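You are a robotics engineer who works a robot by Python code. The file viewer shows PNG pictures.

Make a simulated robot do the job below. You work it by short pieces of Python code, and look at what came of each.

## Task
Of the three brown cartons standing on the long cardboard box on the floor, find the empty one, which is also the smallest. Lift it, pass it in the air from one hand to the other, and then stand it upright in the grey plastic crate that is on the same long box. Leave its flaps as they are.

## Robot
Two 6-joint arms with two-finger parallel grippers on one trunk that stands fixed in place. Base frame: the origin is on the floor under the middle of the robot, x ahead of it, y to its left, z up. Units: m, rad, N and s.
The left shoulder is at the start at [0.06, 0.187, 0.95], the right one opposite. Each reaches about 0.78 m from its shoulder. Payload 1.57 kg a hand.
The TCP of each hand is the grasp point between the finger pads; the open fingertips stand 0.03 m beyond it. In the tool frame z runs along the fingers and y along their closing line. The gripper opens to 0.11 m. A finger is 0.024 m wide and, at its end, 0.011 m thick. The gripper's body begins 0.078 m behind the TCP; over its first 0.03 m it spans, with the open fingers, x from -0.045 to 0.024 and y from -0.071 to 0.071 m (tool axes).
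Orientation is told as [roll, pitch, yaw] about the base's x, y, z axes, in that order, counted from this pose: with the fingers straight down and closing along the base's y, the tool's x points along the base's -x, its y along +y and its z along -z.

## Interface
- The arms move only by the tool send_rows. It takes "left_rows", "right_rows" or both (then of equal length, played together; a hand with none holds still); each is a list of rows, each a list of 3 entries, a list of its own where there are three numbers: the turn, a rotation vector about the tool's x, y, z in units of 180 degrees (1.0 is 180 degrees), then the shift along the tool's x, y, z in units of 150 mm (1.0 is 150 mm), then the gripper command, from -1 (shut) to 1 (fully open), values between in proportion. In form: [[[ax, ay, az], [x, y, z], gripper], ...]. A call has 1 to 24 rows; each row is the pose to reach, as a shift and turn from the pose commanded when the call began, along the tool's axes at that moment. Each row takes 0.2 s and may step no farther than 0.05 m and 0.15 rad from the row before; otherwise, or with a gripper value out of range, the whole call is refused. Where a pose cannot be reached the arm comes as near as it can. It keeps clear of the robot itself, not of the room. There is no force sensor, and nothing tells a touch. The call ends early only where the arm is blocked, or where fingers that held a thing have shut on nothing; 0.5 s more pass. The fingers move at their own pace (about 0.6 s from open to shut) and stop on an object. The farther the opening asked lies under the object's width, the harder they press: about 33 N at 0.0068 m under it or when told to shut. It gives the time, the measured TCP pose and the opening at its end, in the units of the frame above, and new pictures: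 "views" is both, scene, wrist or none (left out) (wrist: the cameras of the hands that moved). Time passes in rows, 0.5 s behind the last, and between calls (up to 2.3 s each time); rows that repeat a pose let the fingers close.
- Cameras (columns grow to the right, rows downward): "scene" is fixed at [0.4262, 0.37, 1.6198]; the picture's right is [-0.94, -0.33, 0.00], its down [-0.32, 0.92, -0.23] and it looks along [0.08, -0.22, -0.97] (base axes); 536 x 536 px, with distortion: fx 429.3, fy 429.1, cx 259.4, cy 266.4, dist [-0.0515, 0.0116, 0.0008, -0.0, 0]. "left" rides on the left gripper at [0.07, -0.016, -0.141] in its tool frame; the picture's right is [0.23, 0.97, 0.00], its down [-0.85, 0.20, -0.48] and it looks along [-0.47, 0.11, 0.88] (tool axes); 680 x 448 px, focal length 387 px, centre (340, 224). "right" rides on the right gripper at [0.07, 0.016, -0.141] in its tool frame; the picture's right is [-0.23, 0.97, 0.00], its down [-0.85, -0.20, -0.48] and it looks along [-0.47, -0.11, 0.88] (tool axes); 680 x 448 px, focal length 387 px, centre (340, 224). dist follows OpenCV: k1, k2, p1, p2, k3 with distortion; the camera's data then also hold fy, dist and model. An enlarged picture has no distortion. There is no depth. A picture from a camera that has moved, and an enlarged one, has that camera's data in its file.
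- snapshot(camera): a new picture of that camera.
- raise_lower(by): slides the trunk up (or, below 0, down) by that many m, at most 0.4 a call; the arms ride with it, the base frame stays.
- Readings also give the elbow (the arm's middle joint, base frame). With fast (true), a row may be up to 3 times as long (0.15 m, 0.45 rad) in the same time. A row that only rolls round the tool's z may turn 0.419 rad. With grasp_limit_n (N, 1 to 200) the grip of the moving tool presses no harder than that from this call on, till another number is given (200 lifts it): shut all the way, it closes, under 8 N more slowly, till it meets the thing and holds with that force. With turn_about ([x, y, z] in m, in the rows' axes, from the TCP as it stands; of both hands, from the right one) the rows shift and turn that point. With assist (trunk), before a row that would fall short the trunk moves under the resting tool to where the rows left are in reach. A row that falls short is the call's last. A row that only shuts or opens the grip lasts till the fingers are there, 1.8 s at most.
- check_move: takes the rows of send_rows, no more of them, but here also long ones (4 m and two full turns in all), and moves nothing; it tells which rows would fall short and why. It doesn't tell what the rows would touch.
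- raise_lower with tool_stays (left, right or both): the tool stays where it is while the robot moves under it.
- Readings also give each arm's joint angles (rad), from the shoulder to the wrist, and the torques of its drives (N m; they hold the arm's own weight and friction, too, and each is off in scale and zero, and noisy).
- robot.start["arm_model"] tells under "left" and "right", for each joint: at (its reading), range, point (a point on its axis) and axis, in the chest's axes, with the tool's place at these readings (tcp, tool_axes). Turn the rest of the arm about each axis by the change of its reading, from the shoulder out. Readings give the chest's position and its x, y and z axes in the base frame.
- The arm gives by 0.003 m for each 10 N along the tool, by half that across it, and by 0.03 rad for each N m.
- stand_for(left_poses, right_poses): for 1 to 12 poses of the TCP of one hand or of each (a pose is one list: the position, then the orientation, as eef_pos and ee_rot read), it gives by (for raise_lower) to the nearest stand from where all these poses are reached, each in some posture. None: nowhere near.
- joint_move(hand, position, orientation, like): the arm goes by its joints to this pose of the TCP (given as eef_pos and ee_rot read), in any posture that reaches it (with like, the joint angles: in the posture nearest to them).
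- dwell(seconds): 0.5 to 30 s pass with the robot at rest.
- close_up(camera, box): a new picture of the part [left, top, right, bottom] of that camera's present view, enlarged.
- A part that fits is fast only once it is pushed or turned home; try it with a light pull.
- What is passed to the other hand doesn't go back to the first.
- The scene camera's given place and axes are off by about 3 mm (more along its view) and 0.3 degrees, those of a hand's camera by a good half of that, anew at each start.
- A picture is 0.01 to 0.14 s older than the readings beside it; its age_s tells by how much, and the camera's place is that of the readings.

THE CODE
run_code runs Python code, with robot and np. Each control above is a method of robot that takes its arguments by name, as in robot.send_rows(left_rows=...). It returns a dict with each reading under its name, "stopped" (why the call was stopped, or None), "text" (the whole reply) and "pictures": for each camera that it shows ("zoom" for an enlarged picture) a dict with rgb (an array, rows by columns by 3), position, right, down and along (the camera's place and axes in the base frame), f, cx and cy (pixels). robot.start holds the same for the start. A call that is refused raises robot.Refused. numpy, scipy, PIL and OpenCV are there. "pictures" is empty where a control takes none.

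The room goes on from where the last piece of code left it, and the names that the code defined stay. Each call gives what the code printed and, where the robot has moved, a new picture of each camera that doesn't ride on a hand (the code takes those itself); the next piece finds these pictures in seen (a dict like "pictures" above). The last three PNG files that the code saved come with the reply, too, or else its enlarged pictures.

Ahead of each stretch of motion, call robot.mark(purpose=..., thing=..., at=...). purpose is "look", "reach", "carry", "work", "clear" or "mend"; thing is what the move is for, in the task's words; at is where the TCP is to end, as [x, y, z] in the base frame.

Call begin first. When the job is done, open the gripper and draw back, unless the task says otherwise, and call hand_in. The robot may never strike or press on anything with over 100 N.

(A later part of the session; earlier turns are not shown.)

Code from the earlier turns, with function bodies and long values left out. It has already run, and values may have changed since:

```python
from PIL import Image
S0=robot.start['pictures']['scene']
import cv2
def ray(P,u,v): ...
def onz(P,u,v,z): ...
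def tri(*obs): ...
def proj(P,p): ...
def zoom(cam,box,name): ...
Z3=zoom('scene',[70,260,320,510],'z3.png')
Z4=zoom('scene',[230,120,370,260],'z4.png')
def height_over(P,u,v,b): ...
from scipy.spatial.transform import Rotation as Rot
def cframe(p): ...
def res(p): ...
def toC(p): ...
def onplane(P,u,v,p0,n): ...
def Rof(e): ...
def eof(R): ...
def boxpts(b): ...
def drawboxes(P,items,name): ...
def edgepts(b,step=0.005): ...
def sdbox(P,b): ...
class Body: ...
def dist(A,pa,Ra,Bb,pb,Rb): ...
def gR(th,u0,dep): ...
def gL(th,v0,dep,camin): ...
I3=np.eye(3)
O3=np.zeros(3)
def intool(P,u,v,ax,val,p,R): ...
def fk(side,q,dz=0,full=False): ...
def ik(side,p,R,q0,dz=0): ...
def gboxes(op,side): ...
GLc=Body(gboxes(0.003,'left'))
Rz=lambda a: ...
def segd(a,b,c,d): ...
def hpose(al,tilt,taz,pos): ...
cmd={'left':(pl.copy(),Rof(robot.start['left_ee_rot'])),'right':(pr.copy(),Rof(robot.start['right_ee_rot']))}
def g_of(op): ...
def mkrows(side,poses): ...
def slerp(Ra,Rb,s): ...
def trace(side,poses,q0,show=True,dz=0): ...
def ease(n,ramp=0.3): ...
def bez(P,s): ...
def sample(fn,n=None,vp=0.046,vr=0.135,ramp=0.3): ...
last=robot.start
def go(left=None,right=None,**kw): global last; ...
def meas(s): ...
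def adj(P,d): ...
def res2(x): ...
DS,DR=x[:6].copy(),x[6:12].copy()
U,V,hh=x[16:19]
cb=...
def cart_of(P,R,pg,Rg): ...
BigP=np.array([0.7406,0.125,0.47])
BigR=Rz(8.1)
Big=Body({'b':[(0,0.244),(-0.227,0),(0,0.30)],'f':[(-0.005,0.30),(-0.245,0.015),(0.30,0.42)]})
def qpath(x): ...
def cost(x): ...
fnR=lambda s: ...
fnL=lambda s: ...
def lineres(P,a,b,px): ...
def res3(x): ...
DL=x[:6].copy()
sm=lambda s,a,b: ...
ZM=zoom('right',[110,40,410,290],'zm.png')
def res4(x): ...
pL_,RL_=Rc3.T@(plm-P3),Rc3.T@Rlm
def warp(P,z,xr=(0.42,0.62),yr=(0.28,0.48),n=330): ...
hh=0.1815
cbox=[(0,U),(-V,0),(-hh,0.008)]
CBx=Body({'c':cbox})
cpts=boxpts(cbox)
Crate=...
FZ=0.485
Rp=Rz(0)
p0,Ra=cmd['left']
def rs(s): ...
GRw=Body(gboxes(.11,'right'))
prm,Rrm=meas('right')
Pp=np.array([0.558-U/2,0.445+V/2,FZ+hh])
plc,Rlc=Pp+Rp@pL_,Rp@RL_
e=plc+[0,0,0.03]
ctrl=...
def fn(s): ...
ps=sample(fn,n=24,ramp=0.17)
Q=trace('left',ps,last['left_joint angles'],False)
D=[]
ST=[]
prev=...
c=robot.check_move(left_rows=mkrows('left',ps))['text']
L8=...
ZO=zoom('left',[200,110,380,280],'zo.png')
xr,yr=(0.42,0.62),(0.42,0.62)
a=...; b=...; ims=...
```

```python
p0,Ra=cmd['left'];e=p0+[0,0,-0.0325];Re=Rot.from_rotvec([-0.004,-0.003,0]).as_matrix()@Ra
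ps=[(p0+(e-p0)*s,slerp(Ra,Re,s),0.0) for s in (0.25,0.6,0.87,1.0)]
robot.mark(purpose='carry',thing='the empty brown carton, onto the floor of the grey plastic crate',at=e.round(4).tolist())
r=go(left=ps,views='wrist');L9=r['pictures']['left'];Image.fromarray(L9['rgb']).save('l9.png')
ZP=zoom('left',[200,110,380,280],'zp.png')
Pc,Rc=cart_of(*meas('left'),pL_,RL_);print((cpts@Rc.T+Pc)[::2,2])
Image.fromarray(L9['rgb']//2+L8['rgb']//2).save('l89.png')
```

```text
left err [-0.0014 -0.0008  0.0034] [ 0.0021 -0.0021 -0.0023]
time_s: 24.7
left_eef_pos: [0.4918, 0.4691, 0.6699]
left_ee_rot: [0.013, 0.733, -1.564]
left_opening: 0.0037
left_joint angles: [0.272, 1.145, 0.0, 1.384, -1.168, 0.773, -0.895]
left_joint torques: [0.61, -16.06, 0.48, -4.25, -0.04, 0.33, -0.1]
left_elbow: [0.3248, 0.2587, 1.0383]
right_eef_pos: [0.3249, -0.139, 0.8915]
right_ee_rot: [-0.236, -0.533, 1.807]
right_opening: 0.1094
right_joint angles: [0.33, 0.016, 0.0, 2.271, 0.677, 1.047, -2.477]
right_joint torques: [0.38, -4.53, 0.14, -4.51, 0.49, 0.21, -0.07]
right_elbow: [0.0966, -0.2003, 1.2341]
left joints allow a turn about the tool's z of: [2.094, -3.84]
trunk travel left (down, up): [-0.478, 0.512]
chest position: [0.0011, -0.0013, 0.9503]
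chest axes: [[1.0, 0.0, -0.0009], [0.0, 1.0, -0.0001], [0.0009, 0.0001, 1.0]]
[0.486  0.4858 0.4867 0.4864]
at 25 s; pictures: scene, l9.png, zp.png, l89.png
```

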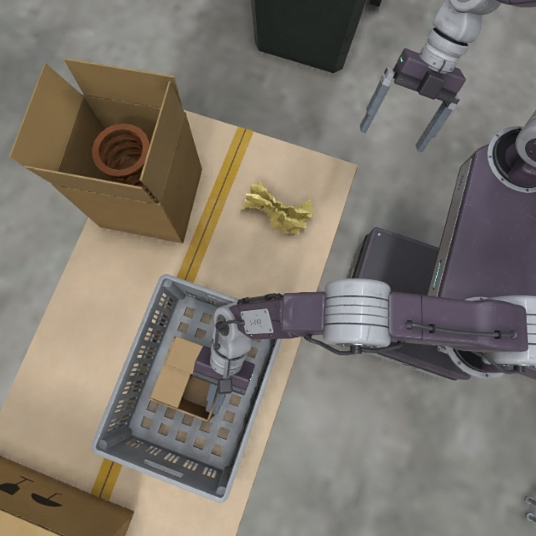

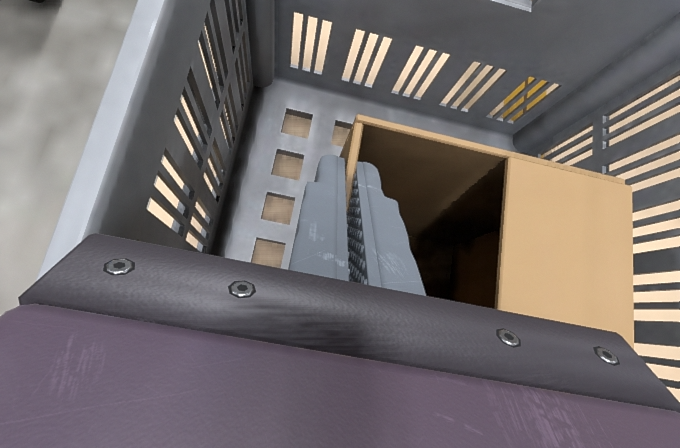

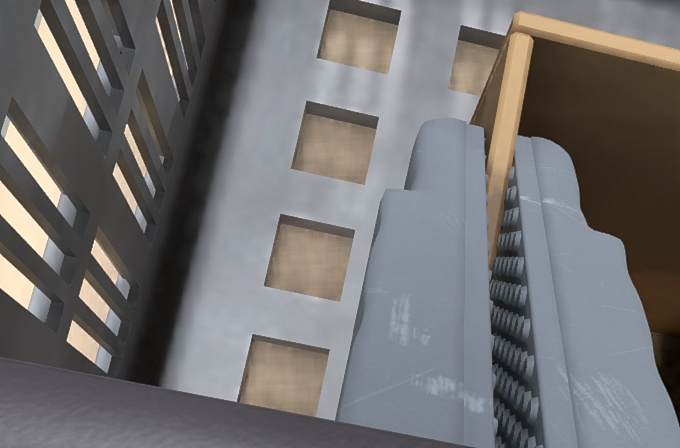

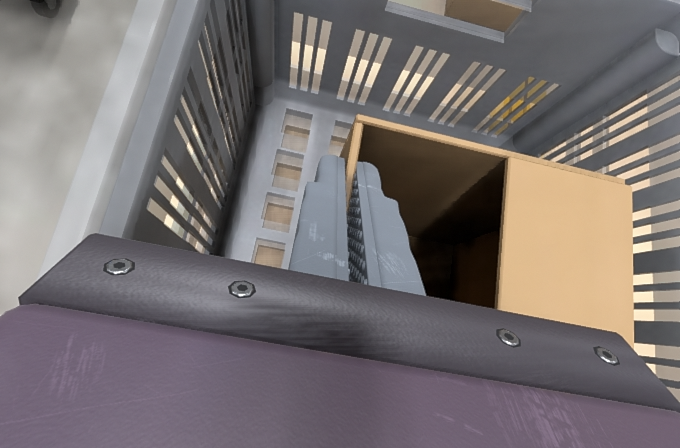

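```python
Pf,Rf=cart_of(*meas('left'),pL_,RL_)
cb2={k:[b[0],b[1],(-hh,0) if k[0]=='w' else b[2]] for k,b in cb.items()};CA2=Body(cb2)
p0,Ra=cmd['left'];e=p0+[-0.06,-0.09,0.15]
fn=lambda s:(bez([p0,p0+[0,-0.015,0.07],p0+[0,-0.04,0.13],e],s),Ra,0.024+0.086*sm(s,.4,1))
for s in np.linspace(0,1,11):
    p,R,o=fn(s);G=Body(gboxes(o,'left'));print(dist(G,p,R,CA2,Pf,Rf),dist(G,p,R,Crate,O3,I3))
ps=[(p0,Ra,0.024)]+sample(fn,n=7)
c=robot.check_move(left_rows=mkrows('left',ps))['text'];print(c)
if c.startswith('every'):
    robot.mark(purpose='clear',thing='the empty brown carton, standing in the grey plastic crate',at=e.round(4).tolist())
    r=go(left=ps,views='wrist');L10=r['pictures']['left'];Image.fromarray(L10['rgb']).save('l10.png')
    ZQ=zoom('scene',[120,315,250,445],'zq.png')
    S9=robot.snapshot(camera='scene')['pictures']['scene']
    Image.fromarray(np.hstack([S0['rgb'],S9['rgb'],np.abs(S0['rgb'].astype(int)-S9['rgb']).clip(0,85).astype('u1')*3])).save('cmp.png')
```

```text
(0.0054, 'carp', 'top') (0.0136, 'body', 'n')
(0.0083, 'tipm', 'wv') (0.0308, 'body', 'n')
(0.0128, 'tipm', 'wv') (0.0407, 'finm', 'n')
(0.0299, 'tipm', 'wv') (0.0423, 'finm', 'n')
(0.0441, 'tipp', 'top') (0.0436, 'tipm', 'n')
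(0.0564, 'tipp', 'top') (0.0457, 'tipm', 'n')
(0.0698, 'tipp', 'top') (0.0495, 'tipm', 'n')
(0.083, 'tipp', 'top') (0.058, 'tipm', 'n')
(0.0944, 'tipp', 'top') (0.0692, 'tipm', 'n')
(0.1039, 'tipp', 'top') (0.0786, 'tipm', 'n')
(0.1111, 'tipp', 'top') (0.088, 'tipm', 'n')
every row is in reach
left err [-0.0007 -0.0004  0.0026] [ 0.0041 -0.0043 -0.0033]
time_s: 30.2
left_eef_pos: [0.4325, 0.3795, 0.8191]
left_ee_rot: [0.016, 0.735, -1.563]
left_opening: 0.1095
left_joint angles: [0.08, 0.578, 0.0, 1.868, -1.002, 0.915, -0.92]
left_joint torques: [0.13, -12.63, 0.67, -5.21, -0.31, 0.88, -0.11]
left_elbow: [0.2444, 0.2019, 1.1691]
right_eef_pos: [0.3252, -0.1389, 0.8914]
right_ee_rot: [-0.236, -0.533, 1.807]
right_opening: 0.1094
right_joint angles: [0.328, 0.017, 0.0, 2.269, 0.677, 1.047, -2.477]
right_joint torques: [0.57, -5.4, 0.24, -4.16, 0.48, 0.21, -0.07]
right_elbow: [0.0966, -0.2003, 1.2341]
left joints allow a turn about the tool's z of: [2.094, -3.84]
trunk travel left (down, up): [-0.478, 0.512]
chest position: [0.0011, -0.0013, 0.9502]
chest axes: [[1.0, 0.0, -0.001], [0.0, 1.0, -0.0001], [0.001, 0.0001, 1.0]]
at 30 s; pictures: scene, l10.png, zq.png, cmp.png
```

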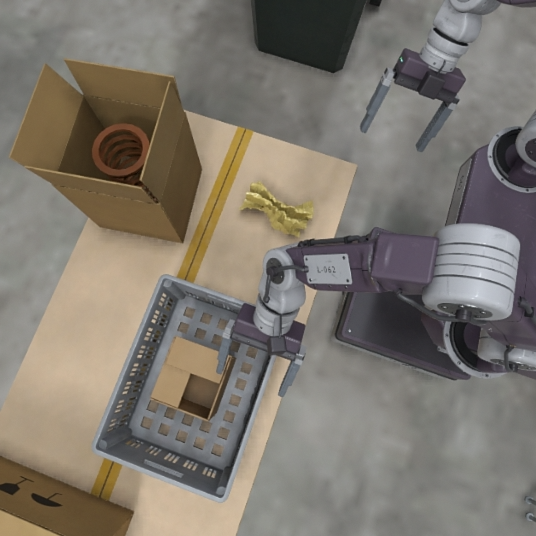

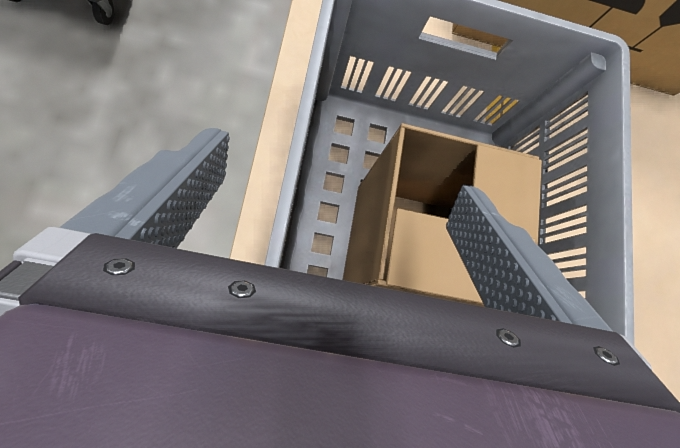

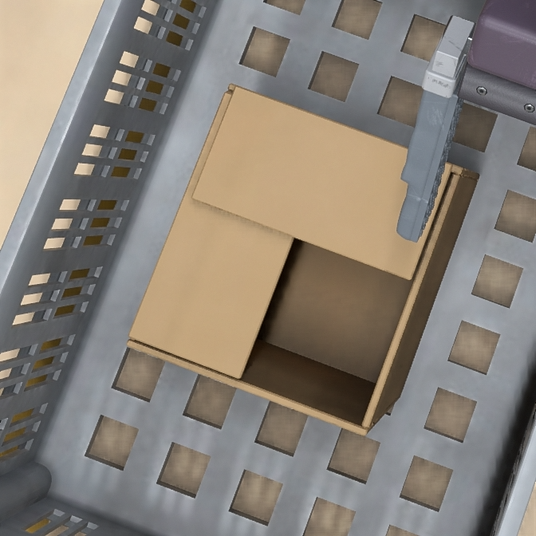

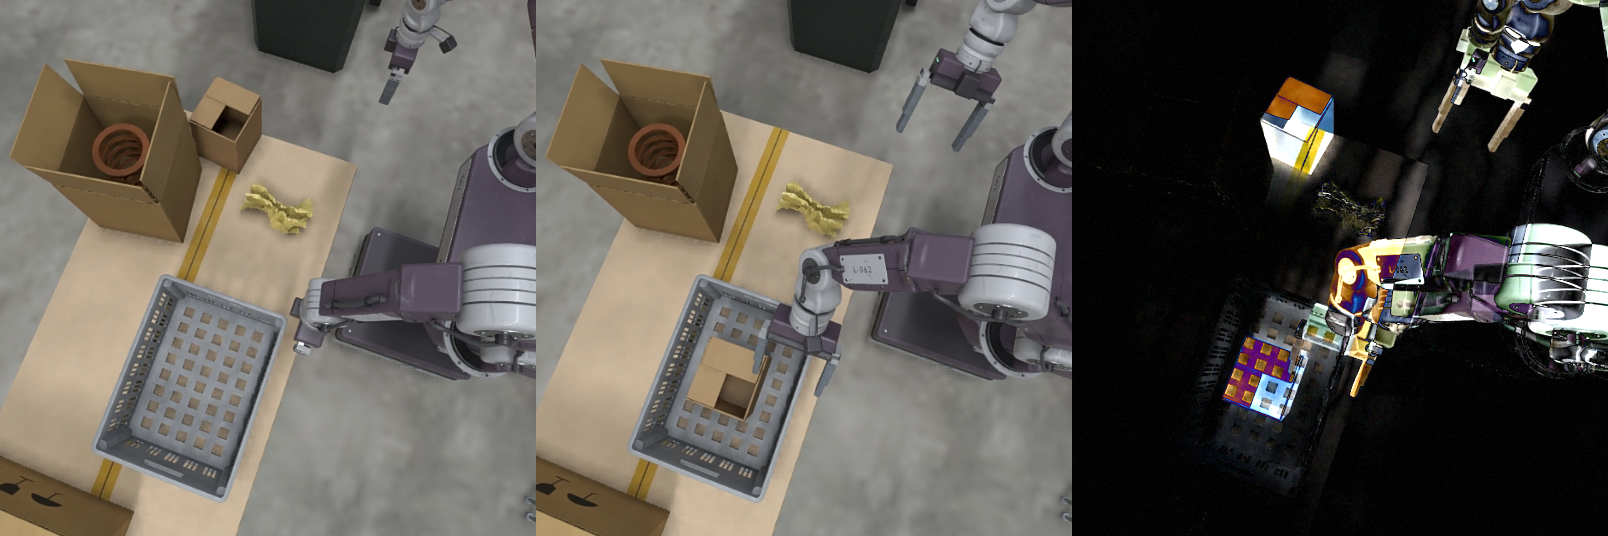

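```python
Z4b=robot.close_up(camera='scene',box=[230,120,370,260])['pictures']['zoom']
Image.fromarray(np.hstack([Z4['rgb'],Z4b['rgb']])).save('paper.png')
drawboxes(adj(L10,DL),[(Pf,Rf,cb2,(0,255,0))],'l10o.png')
```

```text
at 30 s; pictures: paper.png, l10o.png
```

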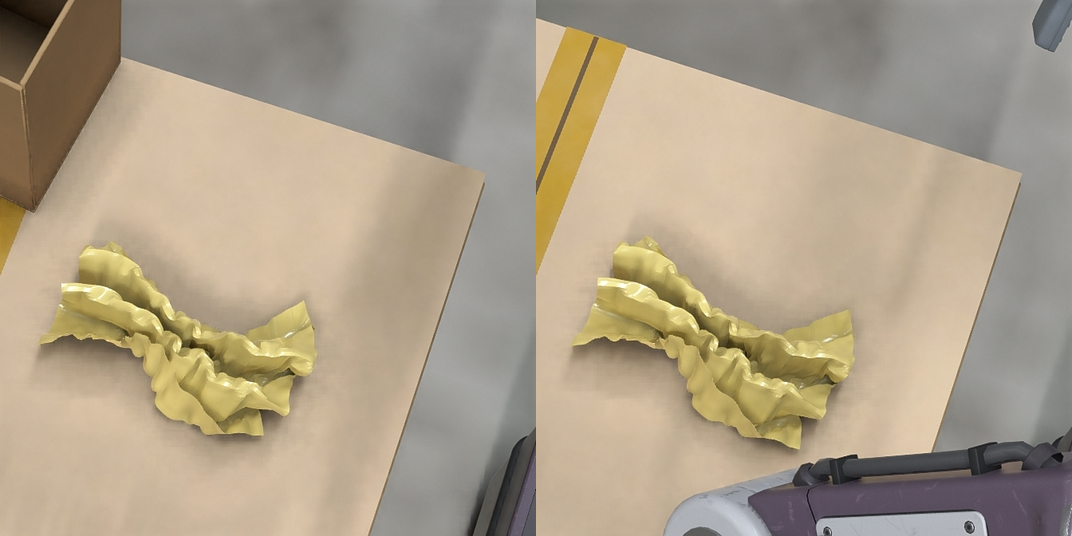

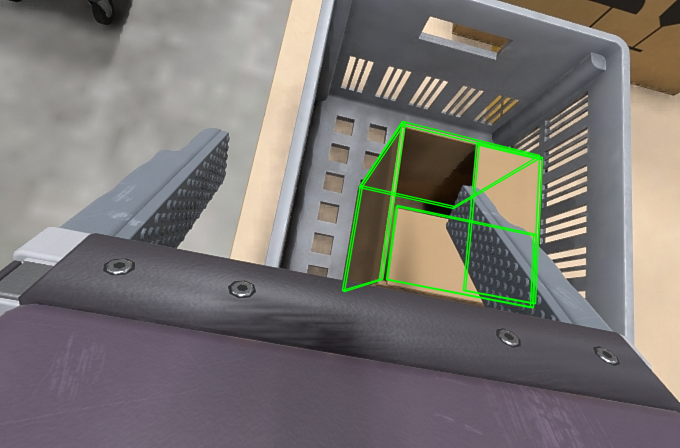

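Request:
hand_in()

```text
Handed in.
```

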